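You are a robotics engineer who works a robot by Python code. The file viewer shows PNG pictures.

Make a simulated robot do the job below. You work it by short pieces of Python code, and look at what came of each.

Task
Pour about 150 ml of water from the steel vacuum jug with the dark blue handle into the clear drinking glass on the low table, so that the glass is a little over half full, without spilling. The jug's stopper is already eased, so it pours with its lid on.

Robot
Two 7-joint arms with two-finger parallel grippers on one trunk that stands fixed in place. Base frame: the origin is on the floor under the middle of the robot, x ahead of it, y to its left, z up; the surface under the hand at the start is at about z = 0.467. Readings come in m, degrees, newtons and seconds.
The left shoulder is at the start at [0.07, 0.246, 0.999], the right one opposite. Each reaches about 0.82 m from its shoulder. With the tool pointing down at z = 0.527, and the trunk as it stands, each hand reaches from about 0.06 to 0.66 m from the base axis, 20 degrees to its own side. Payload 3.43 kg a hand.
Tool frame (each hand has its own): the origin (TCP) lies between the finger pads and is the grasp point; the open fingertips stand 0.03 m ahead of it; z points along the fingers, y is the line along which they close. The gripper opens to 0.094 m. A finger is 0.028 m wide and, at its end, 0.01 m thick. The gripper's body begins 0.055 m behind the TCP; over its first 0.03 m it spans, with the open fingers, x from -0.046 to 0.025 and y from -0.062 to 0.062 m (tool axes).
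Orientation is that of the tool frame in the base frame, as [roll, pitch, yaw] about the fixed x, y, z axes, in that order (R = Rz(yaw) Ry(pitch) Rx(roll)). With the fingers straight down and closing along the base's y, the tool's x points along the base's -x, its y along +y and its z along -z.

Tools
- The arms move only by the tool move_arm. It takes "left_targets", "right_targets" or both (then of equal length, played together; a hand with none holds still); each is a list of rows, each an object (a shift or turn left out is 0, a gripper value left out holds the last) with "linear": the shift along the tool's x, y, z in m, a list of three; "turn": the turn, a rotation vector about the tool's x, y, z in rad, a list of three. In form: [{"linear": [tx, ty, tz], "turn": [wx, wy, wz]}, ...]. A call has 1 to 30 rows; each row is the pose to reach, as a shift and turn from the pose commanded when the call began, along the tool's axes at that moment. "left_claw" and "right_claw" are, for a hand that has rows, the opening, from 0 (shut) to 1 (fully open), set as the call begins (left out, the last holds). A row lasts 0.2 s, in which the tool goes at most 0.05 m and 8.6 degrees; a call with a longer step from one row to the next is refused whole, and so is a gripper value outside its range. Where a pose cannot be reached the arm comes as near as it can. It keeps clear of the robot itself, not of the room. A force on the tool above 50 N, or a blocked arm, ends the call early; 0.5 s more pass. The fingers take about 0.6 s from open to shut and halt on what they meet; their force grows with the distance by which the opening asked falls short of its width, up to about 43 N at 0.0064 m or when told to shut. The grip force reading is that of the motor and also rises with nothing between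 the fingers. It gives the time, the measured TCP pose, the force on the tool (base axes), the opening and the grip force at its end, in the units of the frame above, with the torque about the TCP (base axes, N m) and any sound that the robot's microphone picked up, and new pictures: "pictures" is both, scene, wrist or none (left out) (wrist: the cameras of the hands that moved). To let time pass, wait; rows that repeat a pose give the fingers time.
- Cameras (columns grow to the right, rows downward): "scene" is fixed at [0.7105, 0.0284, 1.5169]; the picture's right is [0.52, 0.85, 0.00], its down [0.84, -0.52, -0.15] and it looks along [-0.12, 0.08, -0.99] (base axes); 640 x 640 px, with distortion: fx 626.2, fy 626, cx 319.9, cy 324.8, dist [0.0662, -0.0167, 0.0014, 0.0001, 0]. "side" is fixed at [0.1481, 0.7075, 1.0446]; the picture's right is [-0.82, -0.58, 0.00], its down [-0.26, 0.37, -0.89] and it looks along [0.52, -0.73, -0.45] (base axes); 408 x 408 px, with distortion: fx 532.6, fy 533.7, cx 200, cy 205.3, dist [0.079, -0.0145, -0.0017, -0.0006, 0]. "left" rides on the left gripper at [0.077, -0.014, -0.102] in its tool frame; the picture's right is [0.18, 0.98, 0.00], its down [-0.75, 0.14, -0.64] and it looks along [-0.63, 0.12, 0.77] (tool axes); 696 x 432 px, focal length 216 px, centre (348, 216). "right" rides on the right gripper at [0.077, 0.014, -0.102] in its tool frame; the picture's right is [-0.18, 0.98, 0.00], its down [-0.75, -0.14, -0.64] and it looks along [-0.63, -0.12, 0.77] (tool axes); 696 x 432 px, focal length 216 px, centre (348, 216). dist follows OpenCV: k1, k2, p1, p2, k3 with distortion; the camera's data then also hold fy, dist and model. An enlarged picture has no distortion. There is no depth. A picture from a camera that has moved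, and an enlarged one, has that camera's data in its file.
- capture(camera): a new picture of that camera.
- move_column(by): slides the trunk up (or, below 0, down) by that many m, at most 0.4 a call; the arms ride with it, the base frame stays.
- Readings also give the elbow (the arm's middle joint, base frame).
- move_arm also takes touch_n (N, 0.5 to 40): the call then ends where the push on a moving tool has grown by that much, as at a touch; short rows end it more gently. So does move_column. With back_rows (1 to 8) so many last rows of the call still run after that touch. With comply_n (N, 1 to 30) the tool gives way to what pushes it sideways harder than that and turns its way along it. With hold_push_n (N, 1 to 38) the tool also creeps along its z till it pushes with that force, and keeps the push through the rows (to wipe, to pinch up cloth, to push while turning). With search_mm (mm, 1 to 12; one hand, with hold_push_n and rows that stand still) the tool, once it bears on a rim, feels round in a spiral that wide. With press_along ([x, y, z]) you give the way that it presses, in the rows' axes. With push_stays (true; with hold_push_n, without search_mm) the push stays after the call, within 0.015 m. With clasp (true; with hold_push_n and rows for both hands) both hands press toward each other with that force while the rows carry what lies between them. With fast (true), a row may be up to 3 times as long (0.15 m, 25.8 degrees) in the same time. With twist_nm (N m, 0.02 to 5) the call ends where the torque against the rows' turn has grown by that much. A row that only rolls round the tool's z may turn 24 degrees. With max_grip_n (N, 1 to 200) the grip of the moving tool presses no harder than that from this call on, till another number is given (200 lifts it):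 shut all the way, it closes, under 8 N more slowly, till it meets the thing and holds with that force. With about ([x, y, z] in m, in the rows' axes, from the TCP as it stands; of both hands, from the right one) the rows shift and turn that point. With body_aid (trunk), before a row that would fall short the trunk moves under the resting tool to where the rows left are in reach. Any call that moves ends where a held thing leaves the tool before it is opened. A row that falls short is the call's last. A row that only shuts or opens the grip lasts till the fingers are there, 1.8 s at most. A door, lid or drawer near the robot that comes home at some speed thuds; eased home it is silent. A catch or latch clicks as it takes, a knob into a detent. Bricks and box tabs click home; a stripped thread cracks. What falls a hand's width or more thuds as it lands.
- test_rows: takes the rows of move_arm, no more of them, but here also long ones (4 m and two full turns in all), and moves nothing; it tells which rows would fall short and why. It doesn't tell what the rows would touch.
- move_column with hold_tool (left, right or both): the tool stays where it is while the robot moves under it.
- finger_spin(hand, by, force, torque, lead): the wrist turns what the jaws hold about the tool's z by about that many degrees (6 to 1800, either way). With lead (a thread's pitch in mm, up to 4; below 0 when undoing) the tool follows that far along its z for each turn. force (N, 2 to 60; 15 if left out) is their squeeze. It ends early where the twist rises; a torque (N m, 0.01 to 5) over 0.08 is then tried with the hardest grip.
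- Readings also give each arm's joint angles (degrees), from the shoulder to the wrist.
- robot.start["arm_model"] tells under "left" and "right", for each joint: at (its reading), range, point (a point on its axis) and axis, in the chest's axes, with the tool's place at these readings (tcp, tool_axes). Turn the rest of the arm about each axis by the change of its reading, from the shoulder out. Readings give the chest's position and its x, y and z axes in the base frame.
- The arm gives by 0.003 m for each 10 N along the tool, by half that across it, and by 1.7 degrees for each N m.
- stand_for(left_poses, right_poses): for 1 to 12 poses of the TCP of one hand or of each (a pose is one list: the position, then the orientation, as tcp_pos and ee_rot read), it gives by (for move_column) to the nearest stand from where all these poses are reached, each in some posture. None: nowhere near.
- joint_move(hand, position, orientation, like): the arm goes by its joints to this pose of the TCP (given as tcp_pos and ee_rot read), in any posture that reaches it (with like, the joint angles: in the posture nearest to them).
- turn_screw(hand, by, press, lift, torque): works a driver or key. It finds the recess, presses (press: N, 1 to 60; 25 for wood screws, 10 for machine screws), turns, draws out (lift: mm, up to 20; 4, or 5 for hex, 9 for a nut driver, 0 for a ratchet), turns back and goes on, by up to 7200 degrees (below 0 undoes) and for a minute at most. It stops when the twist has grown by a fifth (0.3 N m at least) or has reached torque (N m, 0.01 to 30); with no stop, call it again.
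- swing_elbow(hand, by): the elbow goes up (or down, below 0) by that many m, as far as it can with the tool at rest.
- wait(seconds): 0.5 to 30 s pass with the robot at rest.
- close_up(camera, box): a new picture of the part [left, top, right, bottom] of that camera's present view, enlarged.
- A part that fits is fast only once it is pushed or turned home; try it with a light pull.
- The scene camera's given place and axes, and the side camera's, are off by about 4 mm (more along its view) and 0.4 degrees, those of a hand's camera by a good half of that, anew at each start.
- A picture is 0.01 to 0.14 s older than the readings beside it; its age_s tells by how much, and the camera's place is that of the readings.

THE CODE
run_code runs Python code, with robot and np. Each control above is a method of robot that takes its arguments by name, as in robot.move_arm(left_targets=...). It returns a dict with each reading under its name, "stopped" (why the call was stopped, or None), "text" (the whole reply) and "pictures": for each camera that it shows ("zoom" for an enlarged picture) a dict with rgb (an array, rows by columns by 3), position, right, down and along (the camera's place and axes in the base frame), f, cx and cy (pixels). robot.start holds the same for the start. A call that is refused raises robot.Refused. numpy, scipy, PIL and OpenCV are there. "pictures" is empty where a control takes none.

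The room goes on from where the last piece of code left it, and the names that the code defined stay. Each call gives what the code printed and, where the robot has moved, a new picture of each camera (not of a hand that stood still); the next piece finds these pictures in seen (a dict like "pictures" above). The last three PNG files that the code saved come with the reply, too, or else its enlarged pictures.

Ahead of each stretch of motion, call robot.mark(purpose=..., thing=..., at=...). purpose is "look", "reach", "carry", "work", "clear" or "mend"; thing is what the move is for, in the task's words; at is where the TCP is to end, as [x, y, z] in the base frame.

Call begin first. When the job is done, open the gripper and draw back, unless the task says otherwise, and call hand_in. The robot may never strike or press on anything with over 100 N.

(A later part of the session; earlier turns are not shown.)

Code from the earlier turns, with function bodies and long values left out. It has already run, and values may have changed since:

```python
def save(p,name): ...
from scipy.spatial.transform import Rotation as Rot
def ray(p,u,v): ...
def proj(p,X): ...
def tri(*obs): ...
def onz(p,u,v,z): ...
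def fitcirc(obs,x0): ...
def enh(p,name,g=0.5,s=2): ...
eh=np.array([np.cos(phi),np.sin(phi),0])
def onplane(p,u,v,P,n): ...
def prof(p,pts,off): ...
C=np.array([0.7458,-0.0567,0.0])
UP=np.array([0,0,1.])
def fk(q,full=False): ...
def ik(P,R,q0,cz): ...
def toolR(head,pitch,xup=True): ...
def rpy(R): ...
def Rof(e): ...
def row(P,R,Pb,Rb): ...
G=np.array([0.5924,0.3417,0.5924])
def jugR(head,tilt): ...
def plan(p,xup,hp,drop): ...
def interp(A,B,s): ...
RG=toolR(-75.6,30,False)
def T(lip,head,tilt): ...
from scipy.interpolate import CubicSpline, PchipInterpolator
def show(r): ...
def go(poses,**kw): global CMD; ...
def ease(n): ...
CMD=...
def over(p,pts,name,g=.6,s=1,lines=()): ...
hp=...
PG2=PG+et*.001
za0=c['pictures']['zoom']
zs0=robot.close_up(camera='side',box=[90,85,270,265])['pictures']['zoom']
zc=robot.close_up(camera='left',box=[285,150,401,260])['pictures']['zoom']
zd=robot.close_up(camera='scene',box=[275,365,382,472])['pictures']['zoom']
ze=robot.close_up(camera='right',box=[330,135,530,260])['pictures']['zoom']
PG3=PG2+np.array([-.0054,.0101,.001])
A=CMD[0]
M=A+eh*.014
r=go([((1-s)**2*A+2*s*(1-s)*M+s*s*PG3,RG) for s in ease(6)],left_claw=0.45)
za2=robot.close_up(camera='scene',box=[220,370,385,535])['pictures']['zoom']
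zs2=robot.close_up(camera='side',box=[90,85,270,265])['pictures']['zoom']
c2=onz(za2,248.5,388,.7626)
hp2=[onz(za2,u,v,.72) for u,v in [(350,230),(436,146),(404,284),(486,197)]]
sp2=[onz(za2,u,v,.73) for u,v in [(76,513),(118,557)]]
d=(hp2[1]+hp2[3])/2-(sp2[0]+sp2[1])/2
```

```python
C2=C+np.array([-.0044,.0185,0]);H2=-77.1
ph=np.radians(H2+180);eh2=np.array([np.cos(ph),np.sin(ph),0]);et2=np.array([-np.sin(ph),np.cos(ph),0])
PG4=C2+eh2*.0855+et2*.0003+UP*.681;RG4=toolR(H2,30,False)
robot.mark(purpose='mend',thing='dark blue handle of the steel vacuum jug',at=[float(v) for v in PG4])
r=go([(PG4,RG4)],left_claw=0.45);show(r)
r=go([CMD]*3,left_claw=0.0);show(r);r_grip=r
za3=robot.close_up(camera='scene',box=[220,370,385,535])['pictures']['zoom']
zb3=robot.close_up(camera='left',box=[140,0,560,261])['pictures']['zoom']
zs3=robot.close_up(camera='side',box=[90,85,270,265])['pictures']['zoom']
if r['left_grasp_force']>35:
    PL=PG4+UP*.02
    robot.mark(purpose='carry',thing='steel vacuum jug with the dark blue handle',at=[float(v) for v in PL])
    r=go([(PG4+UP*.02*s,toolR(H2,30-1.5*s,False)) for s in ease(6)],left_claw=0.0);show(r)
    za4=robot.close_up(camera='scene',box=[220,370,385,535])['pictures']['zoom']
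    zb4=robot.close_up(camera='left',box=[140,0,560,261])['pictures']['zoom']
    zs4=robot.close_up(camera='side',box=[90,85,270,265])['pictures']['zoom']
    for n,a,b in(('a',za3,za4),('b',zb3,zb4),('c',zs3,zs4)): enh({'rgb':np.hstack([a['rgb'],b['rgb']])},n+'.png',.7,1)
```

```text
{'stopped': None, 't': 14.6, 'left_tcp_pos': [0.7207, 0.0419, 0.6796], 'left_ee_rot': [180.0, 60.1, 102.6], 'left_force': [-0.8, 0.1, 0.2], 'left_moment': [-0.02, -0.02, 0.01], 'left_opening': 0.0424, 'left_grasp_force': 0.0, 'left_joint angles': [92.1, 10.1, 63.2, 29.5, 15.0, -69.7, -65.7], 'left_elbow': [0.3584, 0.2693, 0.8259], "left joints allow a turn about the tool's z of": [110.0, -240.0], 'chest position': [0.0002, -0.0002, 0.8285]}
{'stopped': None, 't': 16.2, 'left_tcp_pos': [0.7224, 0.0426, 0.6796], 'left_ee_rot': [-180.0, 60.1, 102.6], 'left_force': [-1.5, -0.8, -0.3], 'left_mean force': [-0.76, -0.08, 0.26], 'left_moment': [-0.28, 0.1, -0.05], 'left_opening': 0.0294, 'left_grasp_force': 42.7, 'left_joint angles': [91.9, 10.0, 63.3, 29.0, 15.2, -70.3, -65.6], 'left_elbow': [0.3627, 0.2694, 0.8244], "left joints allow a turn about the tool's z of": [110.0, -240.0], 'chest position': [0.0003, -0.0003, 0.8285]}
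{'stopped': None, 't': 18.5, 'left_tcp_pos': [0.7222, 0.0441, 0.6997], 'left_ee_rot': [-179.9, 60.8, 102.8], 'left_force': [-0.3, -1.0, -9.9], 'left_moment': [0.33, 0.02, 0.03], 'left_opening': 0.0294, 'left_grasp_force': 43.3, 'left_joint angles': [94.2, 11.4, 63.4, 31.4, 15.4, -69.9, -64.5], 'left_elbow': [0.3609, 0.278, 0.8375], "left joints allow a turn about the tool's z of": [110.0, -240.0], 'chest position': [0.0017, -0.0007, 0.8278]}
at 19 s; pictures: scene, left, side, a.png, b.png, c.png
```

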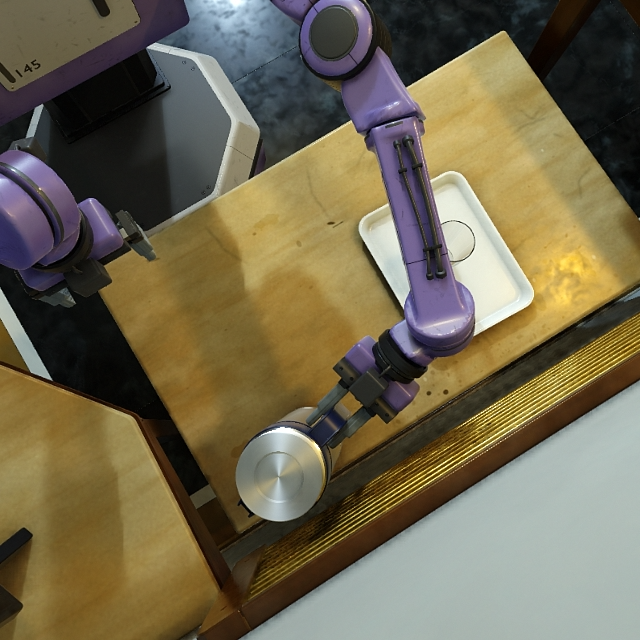

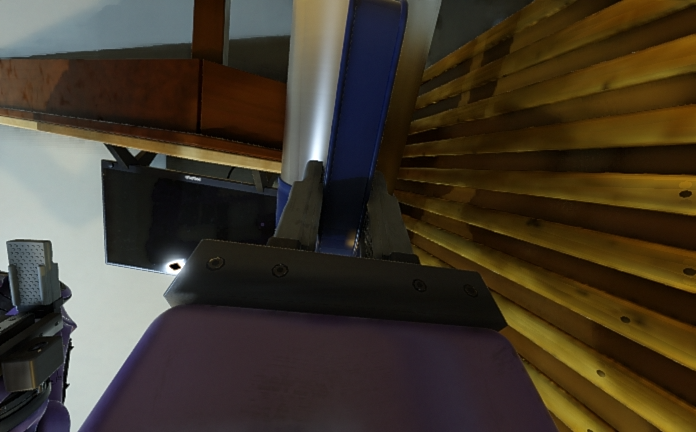

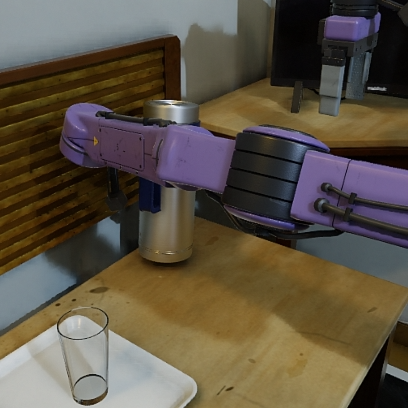

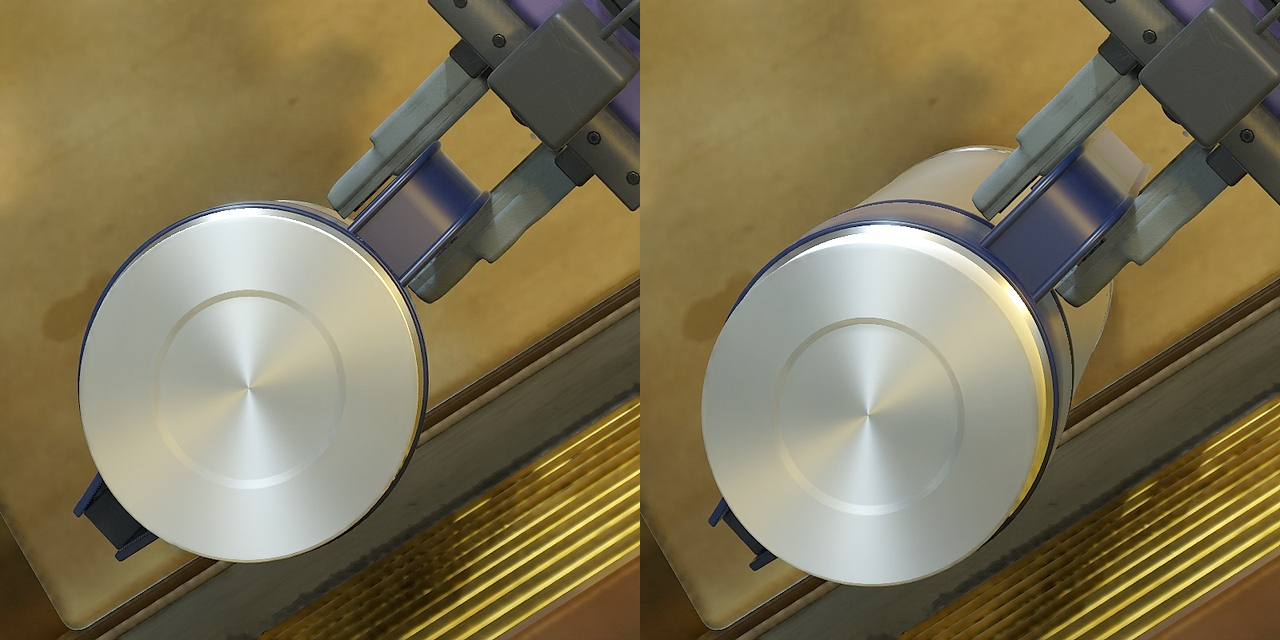

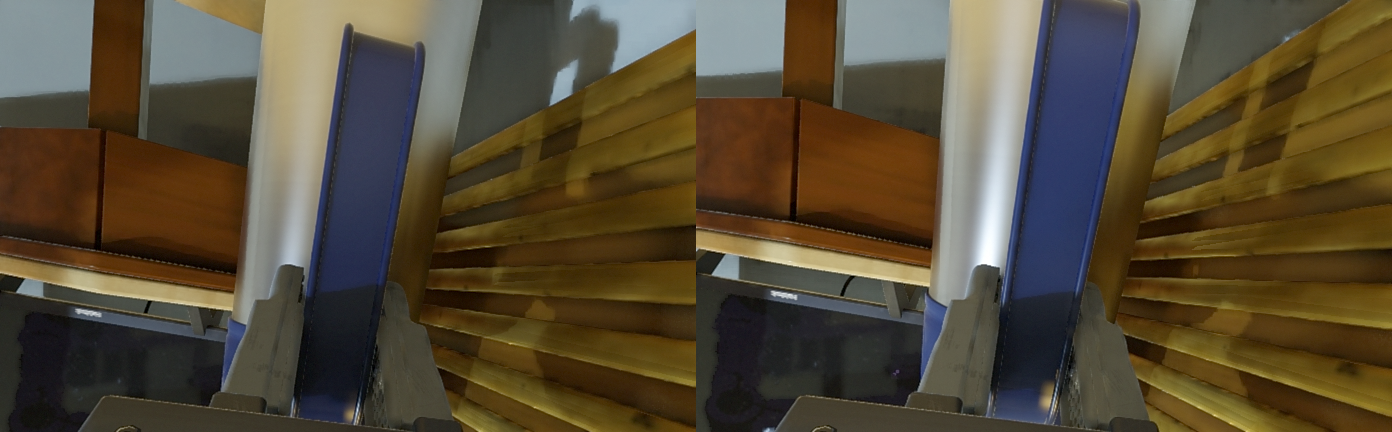

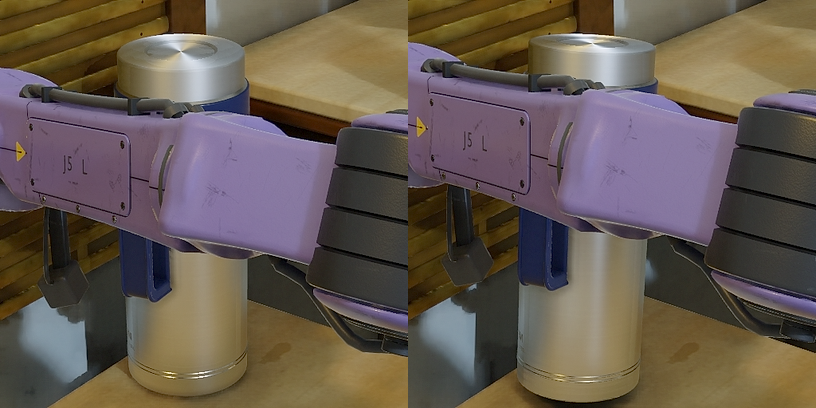

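```python
l3=tri((za3,248.5,388),(zs3,181,50))[0];l4=tri((za4,228,413),(zs4,184,44))[0];print(l3,l4,l4-l3,(l4-l3)@eh2)
def jug_lines(O,R):
    a=np.linspace(0,2*np.pi,49);L=[]
    for rr,h in((.05,0.001),(.0525,.02),(.0555,.217),(.0555,.268),(.051,.295),(.029,.296)):
        L.append(np.stack([rr*np.cos(a),rr*np.sin(a),h+0*a],1))
    for s in(-.0118,.0118): L.append(np.array([[-a_,s,b_-.467] for a_,b_ in hp]))
    L.append(np.array([[.055,-.01,.263],[.068,-.01,.263],[.068,.01,.263],[.055,.01,.263]]))
    return [O+l@R.T for l in L]
for th in (6,7,8,9):
    Rj=jugR(H2,th);O=l4-Rj@[0,0,.2957];print(th,'front edge',O+Rj@[.048,0,0],'grip pt',O+Rj@[-.083,0,.2126])
th=7.5;Rj=jugR(H2,th);O=l4-Rj@[0,0,.2957]
zs5=robot.close_up(camera='side',box=[85,90,265,270])['pictures']['zoom']
za5=robot.close_up(camera='scene',box=[220,370,385,535])['pictures']['zoom']
over(zs5,[],'a.png',s=2,lines=jug_lines(O,Rj));over(za5,[],'b.png',lines=jug_lines(O,Rj))
ze2=robot.close_up(camera='right',box=[330,135,530,260])['pictures']['zoom'];over(ze2,[],'c.png',lines=jug_lines(O,Rj))
```

```text
[ 0.741  -0.0379  0.7636] [ 0.7442 -0.0465  0.766 ] [ 0.0032 -0.0086  0.0024] -0.009148896408872845
6 front edge [ 0.748  -0.063   0.4669] grip pt [0.7239 0.0424 0.692 ]
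7 front edge [ 0.7468 -0.0579  0.4667] grip pt [0.7236 0.0436 0.6937]
8 front edge [ 0.7457 -0.0528  0.4665] grip pt [0.7233 0.0448 0.6953]
9 front edge [ 0.7445 -0.0477  0.4664] grip pt [0.723  0.046  0.6969]
at 19 s; pictures: a.png, b.png, c.png
```

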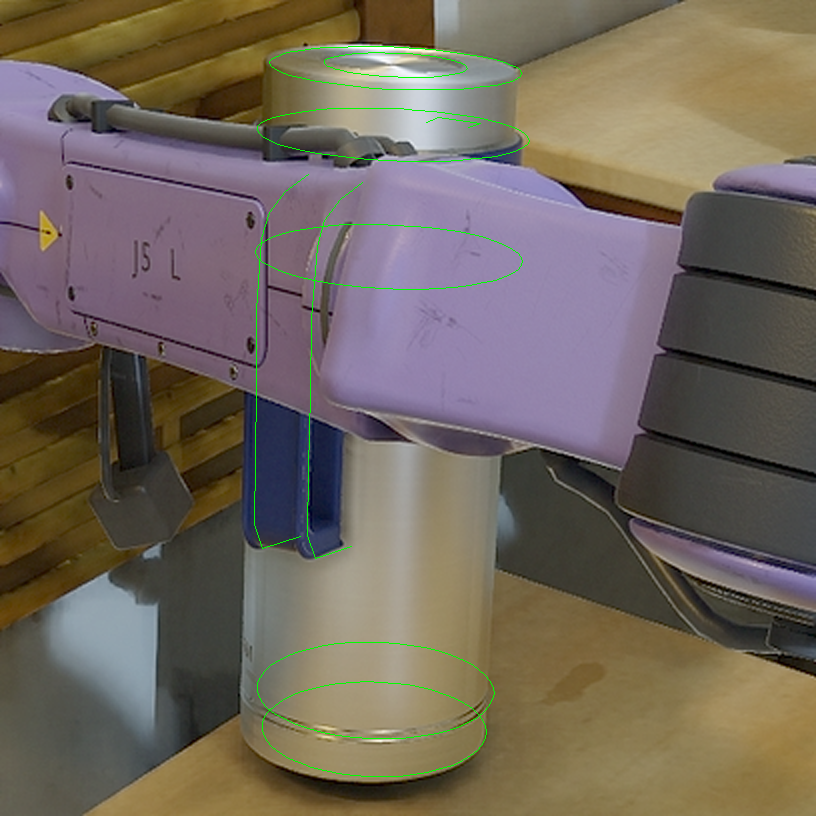

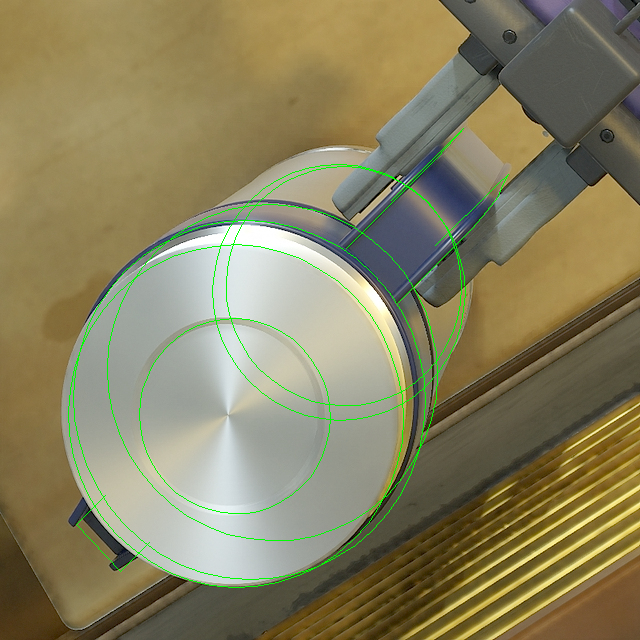

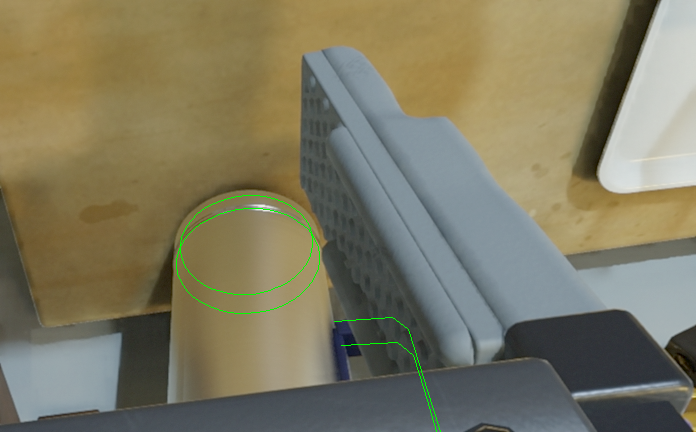

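```python
FE=np.array([.745,-.0505,.467]);Pm=np.array(r['left_tcp_pos'])
def settle(s):
    Q=Rot.from_rotvec(et2*np.radians(8.4*s)).as_matrix()
    return CMD[0]+Q@(Pm-FE)+FE-Pm, Q@CMD[1]
SET=[settle(s) for s in ease(7)];print(SET[-1][0],rpy(SET[-1][1]))
C3=FE+eh2*.048;C3[2]=0
RB=toolR(H2+90,0,False);ZB=.666
PB=C3+eh2*.0905-et2*.012+UP*ZB
def around(A,n=22):
    pts=[A[0],C3+eh2*.112+UP*.682,C3+eh2*.138+et2*.004+UP*.68,C3+eh2*.146+et2*.035+UP*.675,C3+eh2*.122+et2*.068+UP*.67,C3+eh2*.0905+et2*.066+UP*ZB]
    sp=CubicSpline([0,.12,.27,.52,.78,1],np.array(pts));rs=PchipInterpolator([0,.2,.52,.78,1],[0,0.0,.38,.75,1])
    u=np.arange(1,n+1)/n;u=.5*u+.5*(.5-.5*np.cos(np.pi*u))
    return [(sp(s),toolR(H2+90*float(rs(s)),20.1*(1-float(rs(s))**2),False)) for s in u]
AR=around(SET[-1])
Rj=jugR(H2,0);Rg=Rj.T@RB;Pg=Rj.T@(PB-C3-UP*.467);print(Pg)
def sim(seq,q,A,cz=.828,every=1,sub=3):
    for i,B in enumerate(seq):
        for s in np.linspace(0,1,sub+1)[1:]: q,e=ik(*interp(A,B,s),q,cz)
        pts=fk(q,True)[2]+UP*cz
        if i%every==every-1: print('  ',B[0].round(3),q.round(0),round(e,4),'elb',pts[3].round(2),'wr',pts[5].round(2),round(np.linalg.norm(pts[5]-pts[1]),3))
        A=B
    return q
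qB=sim(AR+[(PB,RB)]*2,np.array(r['left_joint angles']),CMD,every=2)
for hd in (-77,-110):
    W=[(PB+UP*.04,RB),T([.48,.22,.775],-77,10),T([.51,.33,.775],(hd-77)/2,15),T(G+[0,.0,.18],hd,18),T(G+[0,.01,.12],hd,33),T(G+[0,.015,.08],hd,45),T(G+[0,.015,.03],hd,65),T(G+[0,.015,.02],hd,80),T(G+[0,.015,.02],hd,92)]
    print(hd,robot.test_rows(left_targets=[row(P,R,*CMD) for P,R in [SET[-1]]+AR[1::2]+[(PB,RB)]+W])['text'])
    sim(W,qB,(PB,RB),sub=8)
# finger clearance to the handle on the way round
for P,R in AR:
    pts=np.array([P+R@[x,y,z] for x in(-.014,.014) for y in(-.038,-.022,.022,.038) for z in np.linspace(-.05,.03,9)])-C3
    a=pts@eh2;b=np.abs(pts@et2)
    print(round(min(np.hypot(np.maximum(a-.096,0),np.maximum(b-.013,0)).min(),np.hypot(a,b).min()-.053),3),end=' ')
```

```text
[0.7147 0.0772 0.6843] [-180.    69.9  102.9]
[-0.0905  0.012   0.199 ]
   [0.712 0.091 0.683] [ 90.  21.  69.  39.  20. -69. -75.] 0.0 elb [0.35 0.33 0.82] wr [0.67 0.26 0.75] 0.608
   [0.709 0.108 0.682] [ 90.  24.  69.  41.  20. -70. -75.] 0.0 elb [0.35 0.34 0.82] wr [0.67 0.28 0.75] 0.606
   [0.703 0.124 0.681] [ 91.  27.  69.  44.  20. -69. -76.] 0.0 elb [0.34 0.35 0.82] wr [0.66 0.3  0.75] 0.601
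   [0.694 0.134 0.679] [ 94.  36.  66.  61.  16. -51. -80.] 0.0 elb [0.32 0.4  0.83] wr [0.63 0.3  0.74] 0.568
   [0.679 0.135 0.677] [ 97.  46.  65.  82.  10. -21. -88.] 0.0 elb [0.29 0.43 0.84] wr [0.57 0.28 0.74] 0.51
   [0.662 0.128 0.674] [ 90.  51.  75.  97.   2.   9. -97.] 0.0 elb [0.28 0.45 0.82] wr [0.52 0.24 0.73] 0.46
   [0.649 0.115 0.672] [ 81.  49.  82. 105. -15.  39. -97.] 0.0 elb [0.28 0.45 0.79] wr [0.48 0.19 0.71] 0.428
   [0.641 0.1   0.67 ] [ 78.  42.  82. 106. -28.  65. -99.] 0.0 elb [0.3  0.42 0.78] wr [0.46 0.13 0.7 ] 0.423
   [0.64  0.087 0.668] [  77.   34.   81.  103.  -37.   84. -102.] 0.0 elb [0.32 0.38 0.77] wr [0.45 0.09 0.69] 0.436
   [0.643 0.077 0.667] [  77.   27.   80.   97.  -43.   96. -105.] 0.0 elb [0.33 0.35 0.76] wr [0.46 0.05 0.67] 0.458
   [0.65  0.07  0.666] [  77.   22.   79.   91.  -47.  104. -107.] 0.0 elb [0.34 0.33 0.76] wr [0.46 0.03 0.67] 0.48
   [0.726 0.087 0.666] [  76.   17.   83.   73.  -40.   85. -100.] 0.0 elb [0.35 0.3  0.75] wr [0.54 0.04 0.67] 0.537
-77 left hand would fall short: row 15 (row 15: joint 4 at its end (1 is at the shoulder); short by 0.04 m and 1.0 degrees; another posture of the arm reaches the last pose; with body_aid the robot looks for a place from which the rows are in reach)
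   [0.726 0.087 0.706] [  79.   19.   85.   77.  -37.   86. -104.] 0.0 elb [0.35 0.31 0.77] wr [0.54 0.04 0.71] 0.526
   [0.454 0.386 0.739] [ 81. 107.  75. 144. -48.  63. -97.] 0.0134 elb [0.01 0.53 0.83] wr [0.28 0.35 0.73] 0.253
   [0.484 0.498 0.754] [ 84. 114.  81. 130. -39.  38. -90.] 0.0 elb [-0.02  0.52  0.83] wr [0.3  0.46 0.75] 0.318
   [0.566 0.511 0.761] [ 84.  98.  84. 115. -32.  37. -97.] 0.0 elb [0.06 0.54 0.83] wr [0.38 0.47 0.76] 0.388
   [0.566 0.518 0.745] [  82.   97.   84.  113.  -37.   37. -106.] 0.0 elb [0.06 0.54 0.83] wr [0.38 0.48 0.75] 0.395
   [0.569 0.513 0.739] [  80.   96.   84.  113.  -38.   39. -118.] 0.0 elb [0.07 0.54 0.83] wr [0.38 0.47 0.74] 0.395
   [0.576 0.481 0.739] [  79.   93.   85.  116.  -36.   44. -143.] 0.0 elb [0.08 0.54 0.82] wr [0.39 0.44 0.74] 0.385
   [0.584 0.448 0.757] [  80.   91.   88.  119.  -31.   50. -167.] 0.0 elb [0.1  0.54 0.82] wr [0.4  0.4  0.76] 0.372
   [0.591 0.416 0.773] [ 155.   76.   10.  120.  -30.   58. -172.] 0.0 elb [0.13 0.53 0.88] wr [0.41 0.37 0.77] 0.363
-110 left hand would fall short: row 15 (row 15: joint 4 at its end (1 is at the shoulder); short by 0.04 m and 1.0 degrees; another posture of the arm reaches the last pose; with body_aid the robot looks for a place from which the rows are in reach)
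   [0.726 0.087 0.706] [  79.   19.   85.   77.  -37.   86. -104.] 0.0 elb [0.35 0.31 0.77] wr [0.54 0.04 0.71] 0.526
   [0.454 0.386 0.739] [ 81. 107.  75. 144. -48.  63. -97.] 0.0134 elb [0.01 0.53 0.83] wr [0.28 0.35 0.73] 0.253
   [0.532 0.499 0.754] [103. 108.  67. 115. -67.  10. -51.] 0.0 elb [0.01 0.53 0.8 ] wr [0.34 0.51 0.75] 0.387
   [0.662 0.498 0.761] [ 101.   78.   65.   77. -152.   29.   33.] 0.0 elb [0.16 0.52 0.83] wr [0.48 0.56 0.76] 0.525
   [0.661 0.505 0.745] [  97.   77.   68.   75. -152.   32.   15.] 0.0 elb [0.16 0.52 0.83] wr [0.48 0.57 0.75] 0.531
   [0.657 0.5   0.739] [  94.   78.   70.   77. -151.   31.    1.] 0.0 elb [0.16 0.52 0.82] wr [0.48 0.57 0.74] 0.526
   [0.646 0.47  0.739] [  90.   81.   76.   85. -144.   25.  -24.] 0.0 elb [0.14 0.53 0.82] wr [0.47 0.54 0.74] 0.5
   [0.635 0.438 0.757] [  88.   84.   81.   94. -138.   17.  -43.] 0.0 elb [0.13 0.53 0.82] wr [0.46 0.5  0.76] 0.469
   [0.624 0.408 0.773] [  85.   86.   86.  102. -123.   11.  -67.] 0.0 elb [0.12 0.53 0.82] wr [0.45 0.47 0.77] 0.442
0.008 0.009 0.009 0.009 0.009 0.008 0.013 0.017 0.02 0.021 0.023 0.026 0.028 0.031 0.033 0.034 0.034 0.03 0.025 0.02 0.015 0.011
at 19 s; pictures: scene, side
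```

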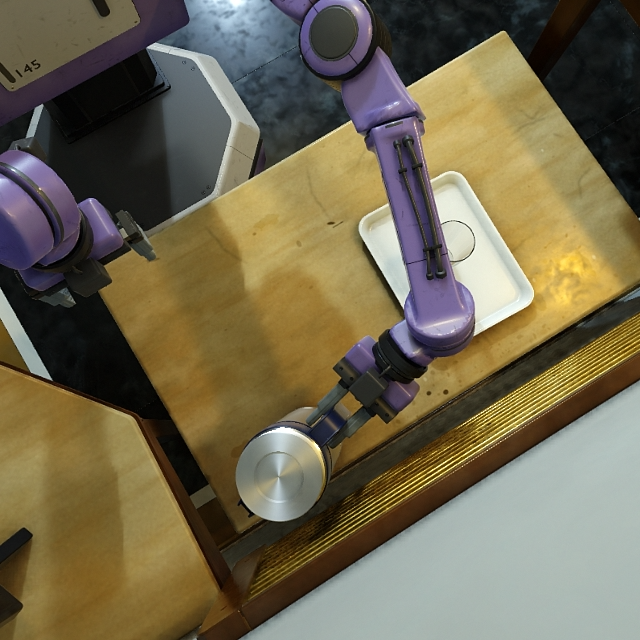

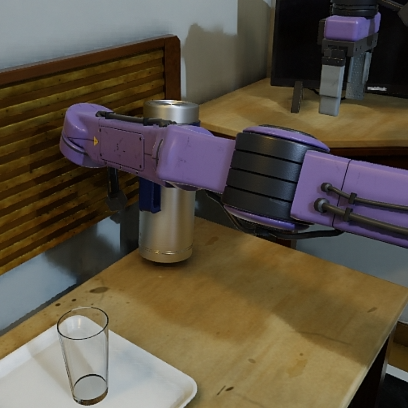

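```python
robot.mark(purpose='mend',thing='steel vacuum jug with the dark blue handle',at=[float(v) for v in SET[-1][0]])
r=go(SET,left_claw=0.0);show(r)
za6=robot.close_up(camera='scene',box=[235,355,400,520])['pictures']['zoom']
zs6=robot.close_up(camera='side',box=[80,92,260,272])['pictures']['zoom']
over(zs6,[],'a.png',s=2,lines=jug_lines(C3+UP*.467,jugR(H2,0)));over(za6,[],'b.png',lines=jug_lines(C3+UP*.467,jugR(H2,0)))
```

```text
{'stopped': None, 't': 20.3, 'left_tcp_pos': [0.7138, 0.0779, 0.6838], 'left_ee_rot': [179.9, 70.1, 102.7], 'left_force': [0.6, -0.3, -6.7], 'left_moment': [0.07, -0.05, 0.03], 'left_opening': 0.0294, 'left_grasp_force': 43.5, 'left_joint angles': [89.7, 19.5, 69.0, 37.8, 20.0, -68.7, -74.5], 'left_elbow': [0.3525, 0.3187, 0.8137], "left joints allow a turn about the tool's z of": [110.0, -250.0], 'chest position': [0.0013, -0.0006, 0.8278]}
at 20 s; pictures: scene, left, side, a.png, b.png
```

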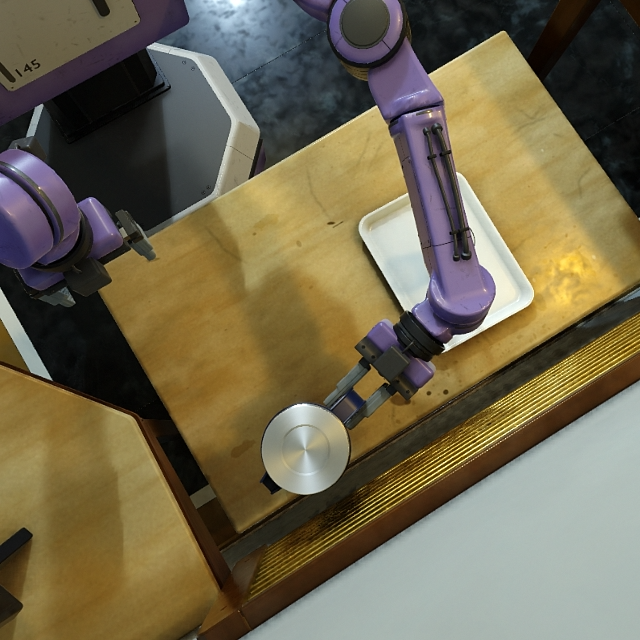

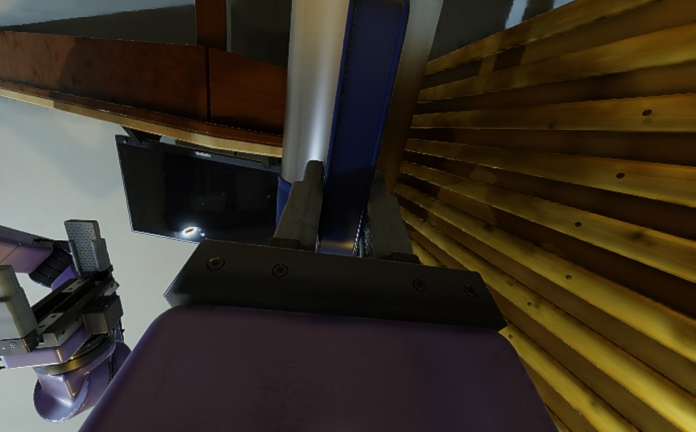

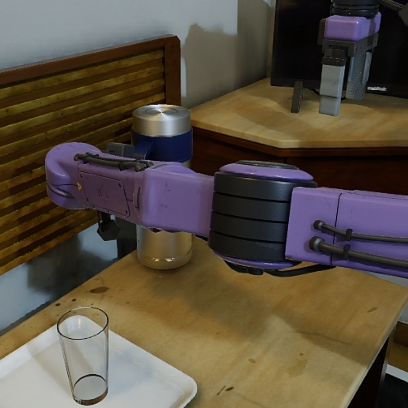

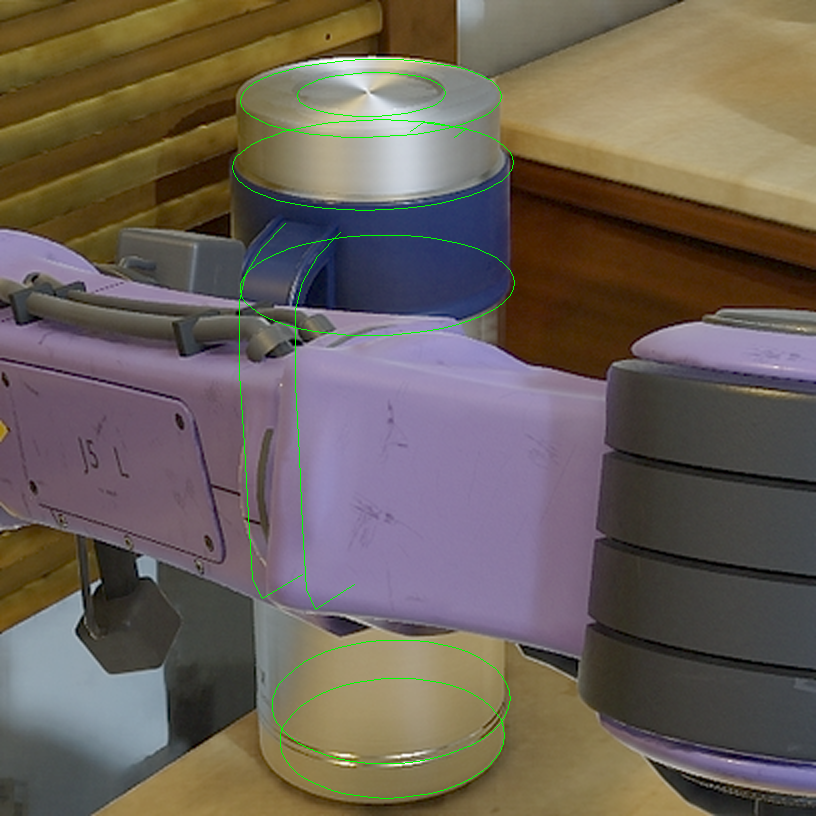

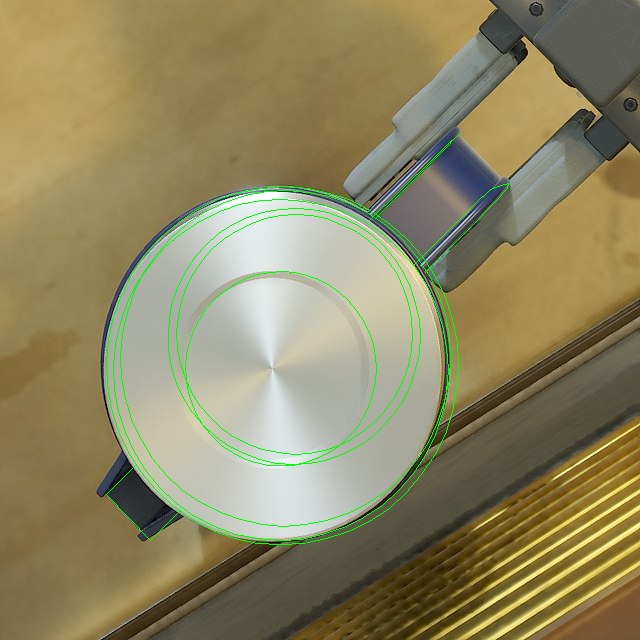

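```python
r=go([(CMD[0]+eh2*.0015-UP*.003,CMD[1])],left_claw=0.0);show(r)
C3=C3+et2*.0005
AR=around(CMD,20)
robot.mark(purpose='mend',thing='dark blue handle of the steel vacuum jug',at=[float(v) for v in AR[-1][0]])
t=robot.test_rows(left_targets=[row(P,R,*CMD) for P,R in AR])['text'];print(t)
print(max(np.degrees(Rot.from_matrix(a[1].T@b[1]).magnitude()) for a,b in zip(AR,AR[1:])))
if max(np.degrees(Rot.from_matrix(a[1].T@b[1]).magnitude()) for a,b in zip(AR,AR[1:]))>8.4: AR=around(CMD,24)
if t.startswith('every'):
    r=go([CMD],left_claw=0.5);show(r)
    r=go(AR,left_claw=0.5);print(r['text'])
```

```text
{'stopped': None, 't': 20.9, 'left_tcp_pos': [0.7145, 0.0796, 0.6825], 'left_ee_rot': [180.0, 70.6, 102.7], 'left_force': [0.6, 0.1, -3.4], 'left_moment': [-0.22, -0.1, 0.0], 'left_opening': 0.0294, 'left_grasp_force': 42.8, 'left_joint angles': [89.2, 19.7, 69.4, 37.6, 20.5, -69.0, -75.1], 'left_elbow': [0.3539, 0.3191, 0.8154], "left joints allow a turn about the tool's z of": [110.0, -250.0], 'chest position': [0.0001, -0.0002, 0.8288]}
every row is in reach
8.926122118964305
{'stopped': None, 't': 23.3, 'left_tcp_pos': [0.7136, 0.0789, 0.6818], 'left_ee_rot': [-179.9, 69.9, 102.8], 'left_force': [0.0, -0.8, 0.2], 'left_mean force': [0.02, 0.07, -0.66], 'left_moment': [0.02, -0.01, 0.01], 'left_opening': 0.0472, 'left_grasp_force': 0.1, 'left_joint angles': [89.4, 19.7, 68.9, 37.8, 20.1, -68.8, -74.7], 'left_elbow': [0.3516, 0.3165, 0.8163], "left joints allow a turn about the tool's z of": [110.0, -250.0], 'chest position': [-0.0003, -0.0004, 0.8287]}
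t: 28.6
left_tcp_pos: [0.6485, 0.0697, 0.6656]
left_ee_rot: [-34.1, 89.9, -21.4]
left_force: [0.6, 0.0, 0.2]
left_moment: [-0.02, 0.04, -0.05]
left_opening: 0.0472
left_grasp_force: 0.0
left_joint angles: [73.3, 22.2, 83.0, 91.7, -49.4, 102.5, -109.3]
left_elbow: [0.3363, 0.3289, 0.7458]
right_tcp_pos: [0.439, -0.0958, 0.833]
right_ee_rot: [-180.0, 0.0, -180.0]
right_force: [0.3, -1.1, -1.0]
right_moment: [0.01, 0.02, 0.01]
right_opening: 0.094
right_grasp_force: 0.1
right_joint angles: [139.4, 31.3, 65.1, 101.2, 97.2, 105.9, -154.0]
right_elbow: [0.2505, -0.3721, 1.0187]
left joints allow a turn about the tool's z of: [120.0, -300.0]
trunk travel left (down, up): [-0.409, 0.431]
chest position: [-0.0002, -0.0005, 0.8291]
chest axes: [[1.0, 0.0, -0.0002], [0.0, 1.0, 0.0001], [0.0002, -0.0001, 1.0]]
at 29 s; pictures: scene, left, side
```

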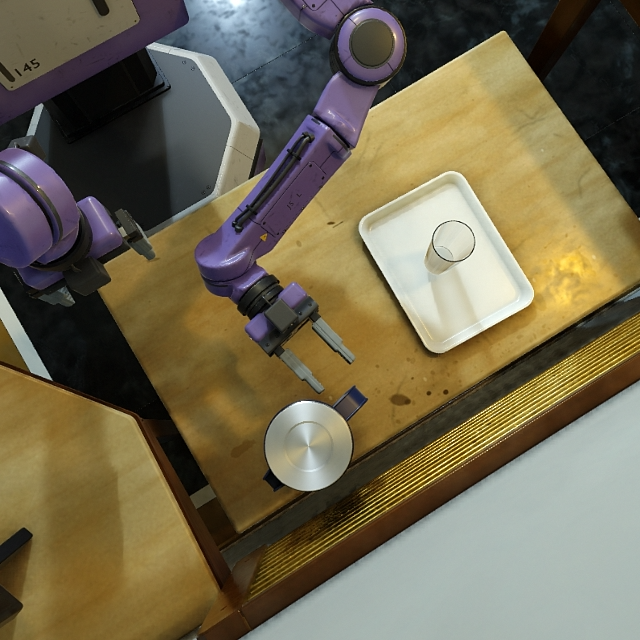

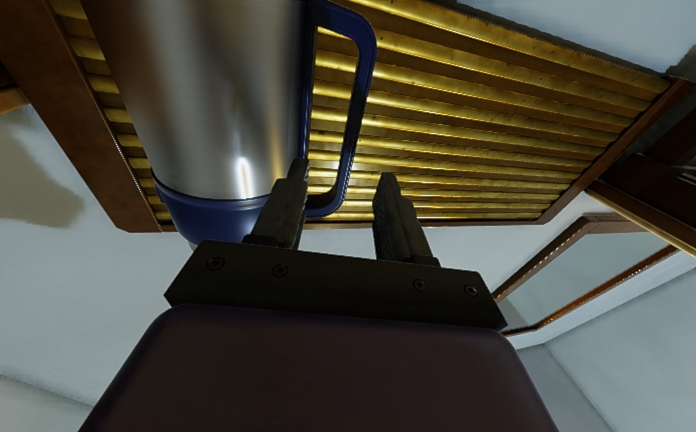

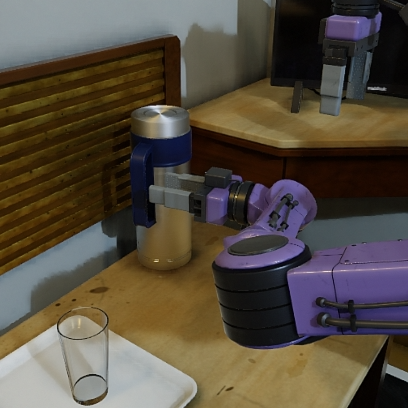

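```python
Pm=np.array(r['left_tcp_pos']);Rm=Rof(r['left_ee_rot'])
za=robot.close_up(camera='scene',box=[255,335,415,495])['pictures']['zoom']
zb=robot.close_up(camera='left',box=[140,0,560,261])['pictures']['zoom']
zs=robot.close_up(camera='side',box=[110,100,240,230])['pictures']['zoom']
tips=[Pm+Rm@np.array([x,y,.03]) for x in(-.014,.014) for y in(-.0236,.0236)]
over(za,tips,'a.png',s=2);over(zb,tips,'b.png',s=2,g=.5);over(zs,tips,'c.png',s=2)
print(Rm.T@(zb['position']-Pm))
```

```text
[ 0.0775 -0.0155 -0.1019]
at 29 s; pictures: a.png, b.png, c.png
```

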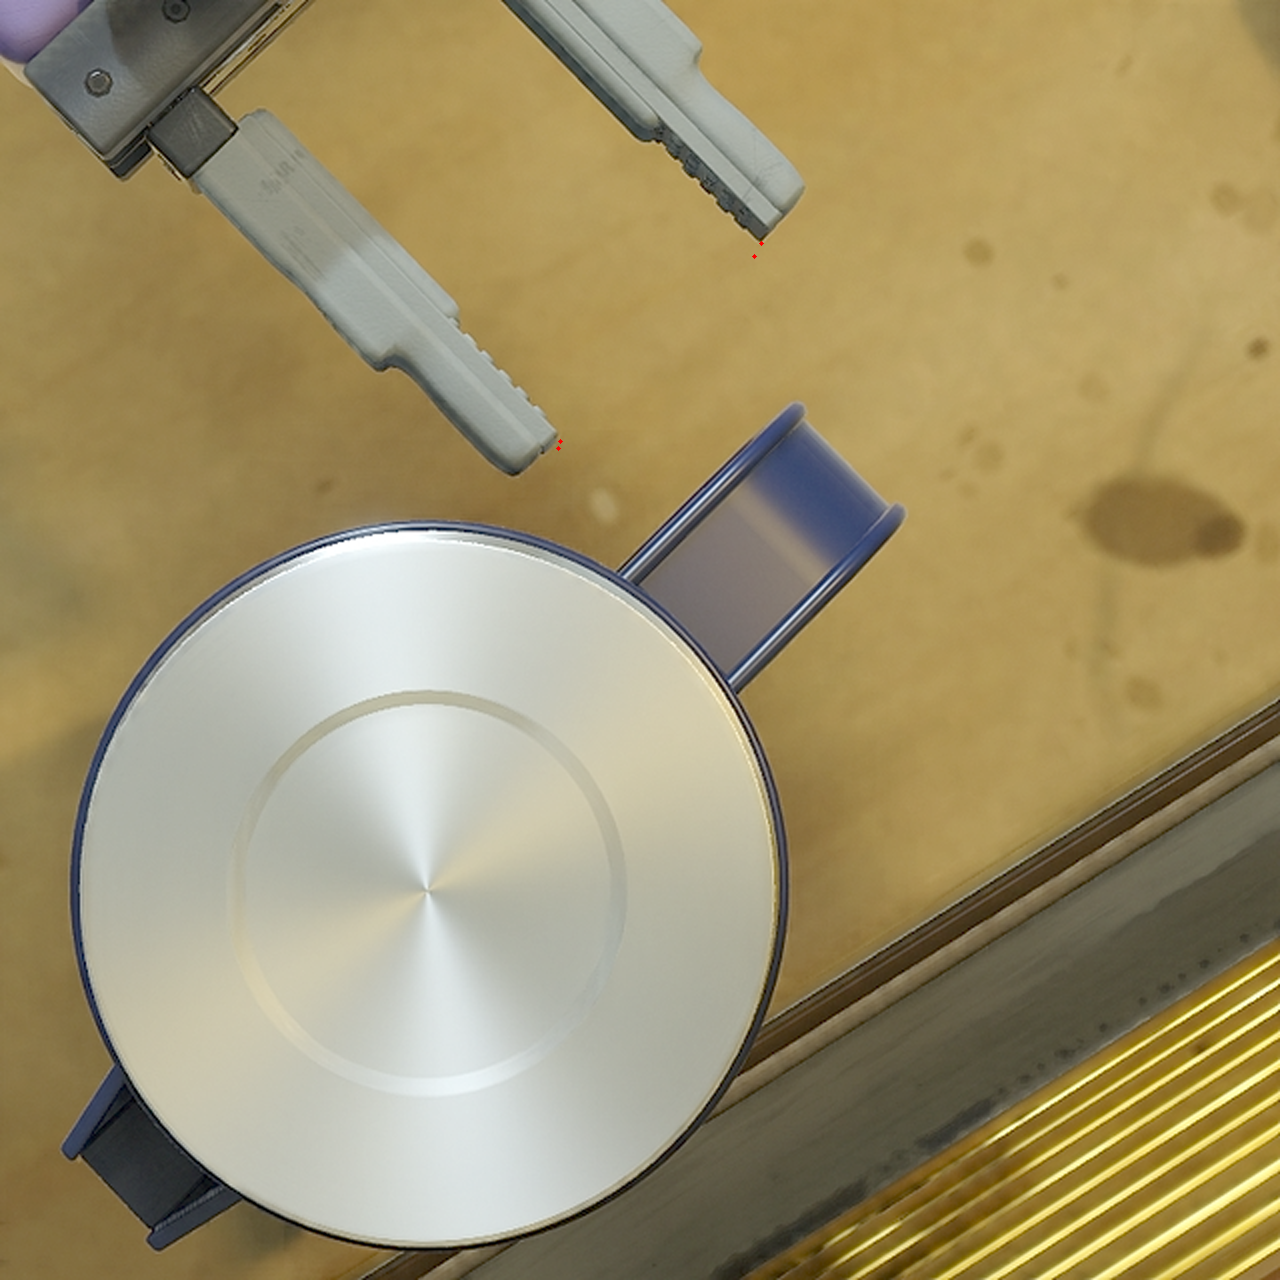

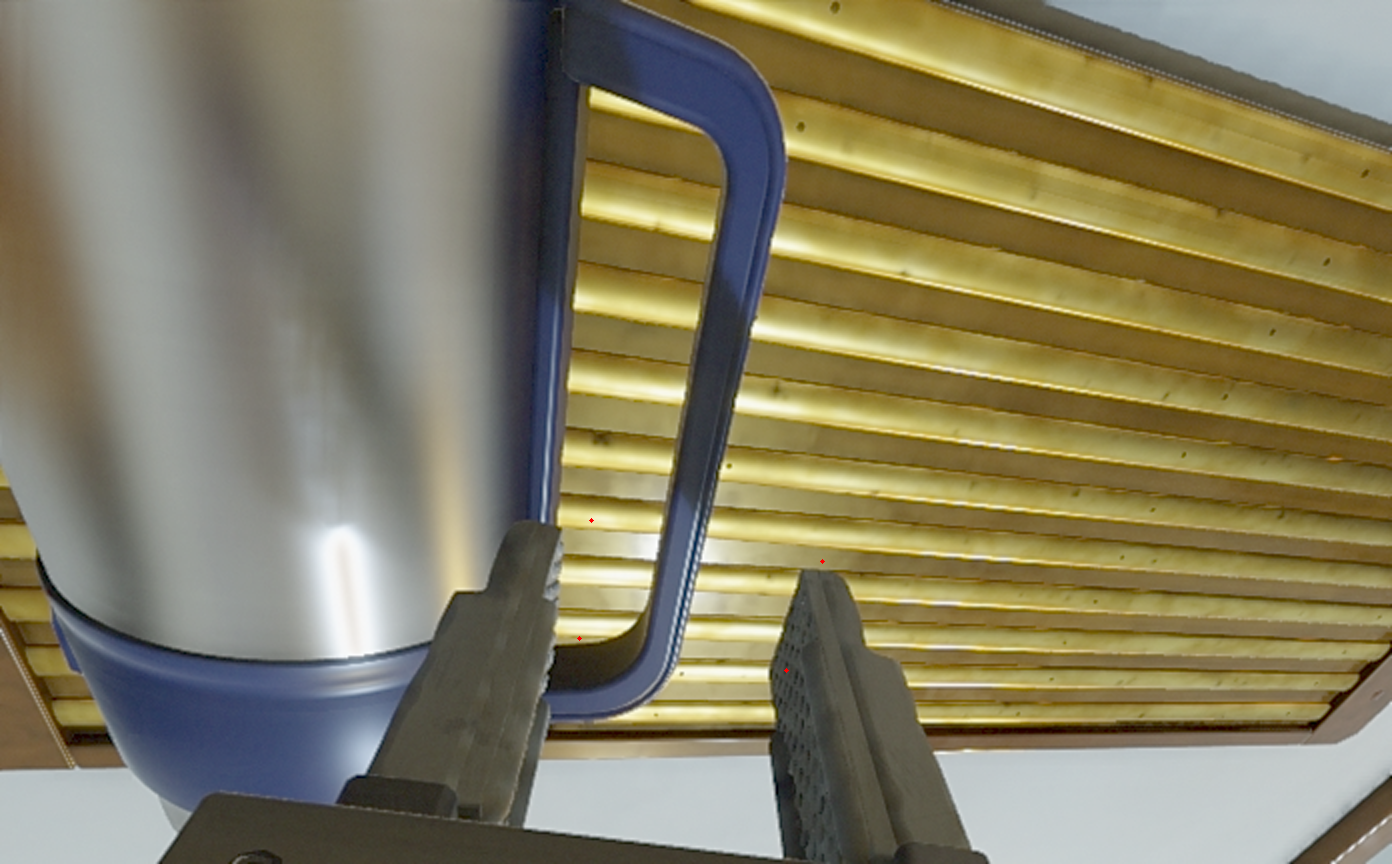

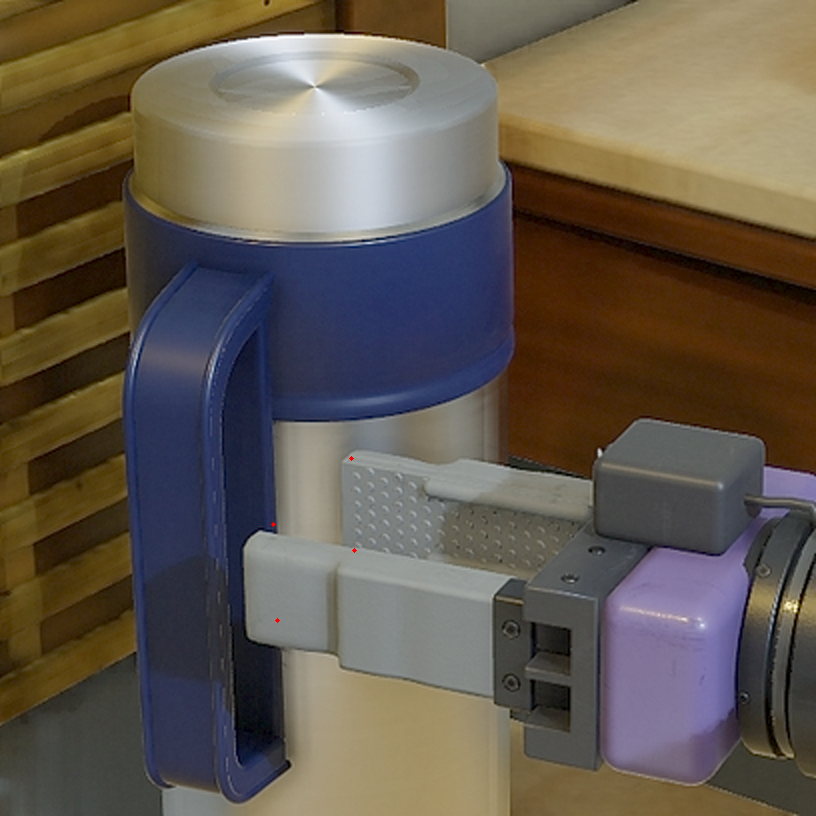

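```python
tl=onz(za,556/2,433/2,Pm[2]+.014);tr=onz(za,769/2,231/2,Pm[2]+.014);tm=(tl+tr)/2
dS=Pm+Rm@[-.014,0,.03]-tm;print('scene offset',dS,Rm.T@dS,np.linalg.norm(tl-tr))
lid=onz(za,427/2,890/2,.7626)+dS;print('lid',lid,Rm.T@(lid-Pm),tri((za,427/2,890/2),(zs,158,43.5)))
for u,v,z in[(803,405,.70),(903,508,.70),(622,576,.724),(730,688,.724),(66,1152,.73),(154,1246,.73),(118,1192,.725)]:
    print((u,v),Rm.T@(onz(za,u/2,v/2,z)+dS-Pm))
# left camera: correct by fingertip offset
du=-25;dv=6
for name,u,v,zz in[('outer',733,420,.055),('outer',708,530,.055),('outer',778,200,.055),('inner far',683,400,.079),('inner far',660,540,.079),('inner far',718,200,.079),('strap far',566,400,.075),('strap far',581,200,.075)]:
    X=onplane(zb,(u-du)/2,(v-dv)/2,Pm+Rm[:,2]*zz,Rm[:,2]);print(name,Rm.T@(X-Pm))
print(Rm.T@(CMD[0]-Pm),Rm[:,1],np.degrees(np.arctan2(Rm[1,2],Rm[0,2])))
```

```text
scene offset [ 0.0012 -0.0011  0.    ] [-0.     -0.0013  0.0009] 0.04901076792248739
lid [ 0.7328 -0.0017  0.7626] [-0.0969 -0.0883  0.0667] (array([0.7328, 0.0003, 0.7622]), [0.0015, 0.0015])
(803, 405) [-0.0344  0.0066  0.0549]
(903, 508) [-0.0343  0.0064  0.078 ]
(622, 576) [-0.0583 -0.0344  0.054 ]
(730, 688) [-0.0583 -0.0345  0.0782]
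(66, 1152) [-0.0642 -0.1567  0.0569]
(154, 1246) [-0.0642 -0.1567  0.0764]
(118, 1192) [-0.0592 -0.1557  0.0669]
outer [0.0325 0.0072 0.055 ]
outer [0.0072 0.0076 0.055 ]
outer [0.0706 0.0059 0.055 ]
inner far [ 0.0279 -0.0022  0.079 ]
inner far [-0.0088 -0.0011  0.079 ]
inner far [ 0.0673 -0.003   0.079 ]
strap far [ 0.0239 -0.0295  0.075 ]
strap far [ 0.0624 -0.0302  0.075 ]
[-0.0004 -0.0002  0.0007] [-0.2198  0.9755 -0.001 ] 12.700040512868874
at 29 s; pictures: none, as the robot has not moved
```

```python
RB=CMD[1];A=CMD[0];PB=A+RB@np.array([-.002,.002,.0785])
robot.mark(purpose='reach',thing='dark blue handle of the steel vacuum jug',at=[float(v) for v in PB])
poses=[(A+RB@np.array([-.002*min(1,s*5),.002*min(1,s*5),.0785*s]),RB) for s in ease(9)]
r=go(poses,left_claw=0.24);show(r)
za=robot.close_up(camera='scene',box=[255,335,415,495])['pictures']['zoom']
zb=robot.close_up(camera='left',box=[140,0,560,261])['pictures']['zoom']
```

```text
{'stopped': None, 't': 30.9, 'left_tcp_pos': [0.7257, 0.0892, 0.6675], 'left_ee_rot': [-35.0, 89.7, -22.4], 'left_force': [0.5, -0.7, 0.2], 'left_moment': [0.0, 0.02, -0.02], 'left_opening': 0.0225, 'left_grasp_force': 0.0, 'left_joint angles': [73.5, 17.9, 86.3, 73.8, -41.8, 84.2, -100.8], 'left_elbow': [0.3425, 0.3061, 0.7447], "left joints allow a turn about the tool's z of": [120.0, -290.0], 'chest position': [-0.0003, -0.0004, 0.8286]}
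at 31 s; pictures: scene, left, side, 113_zoom.png, 114_zoom.png
```

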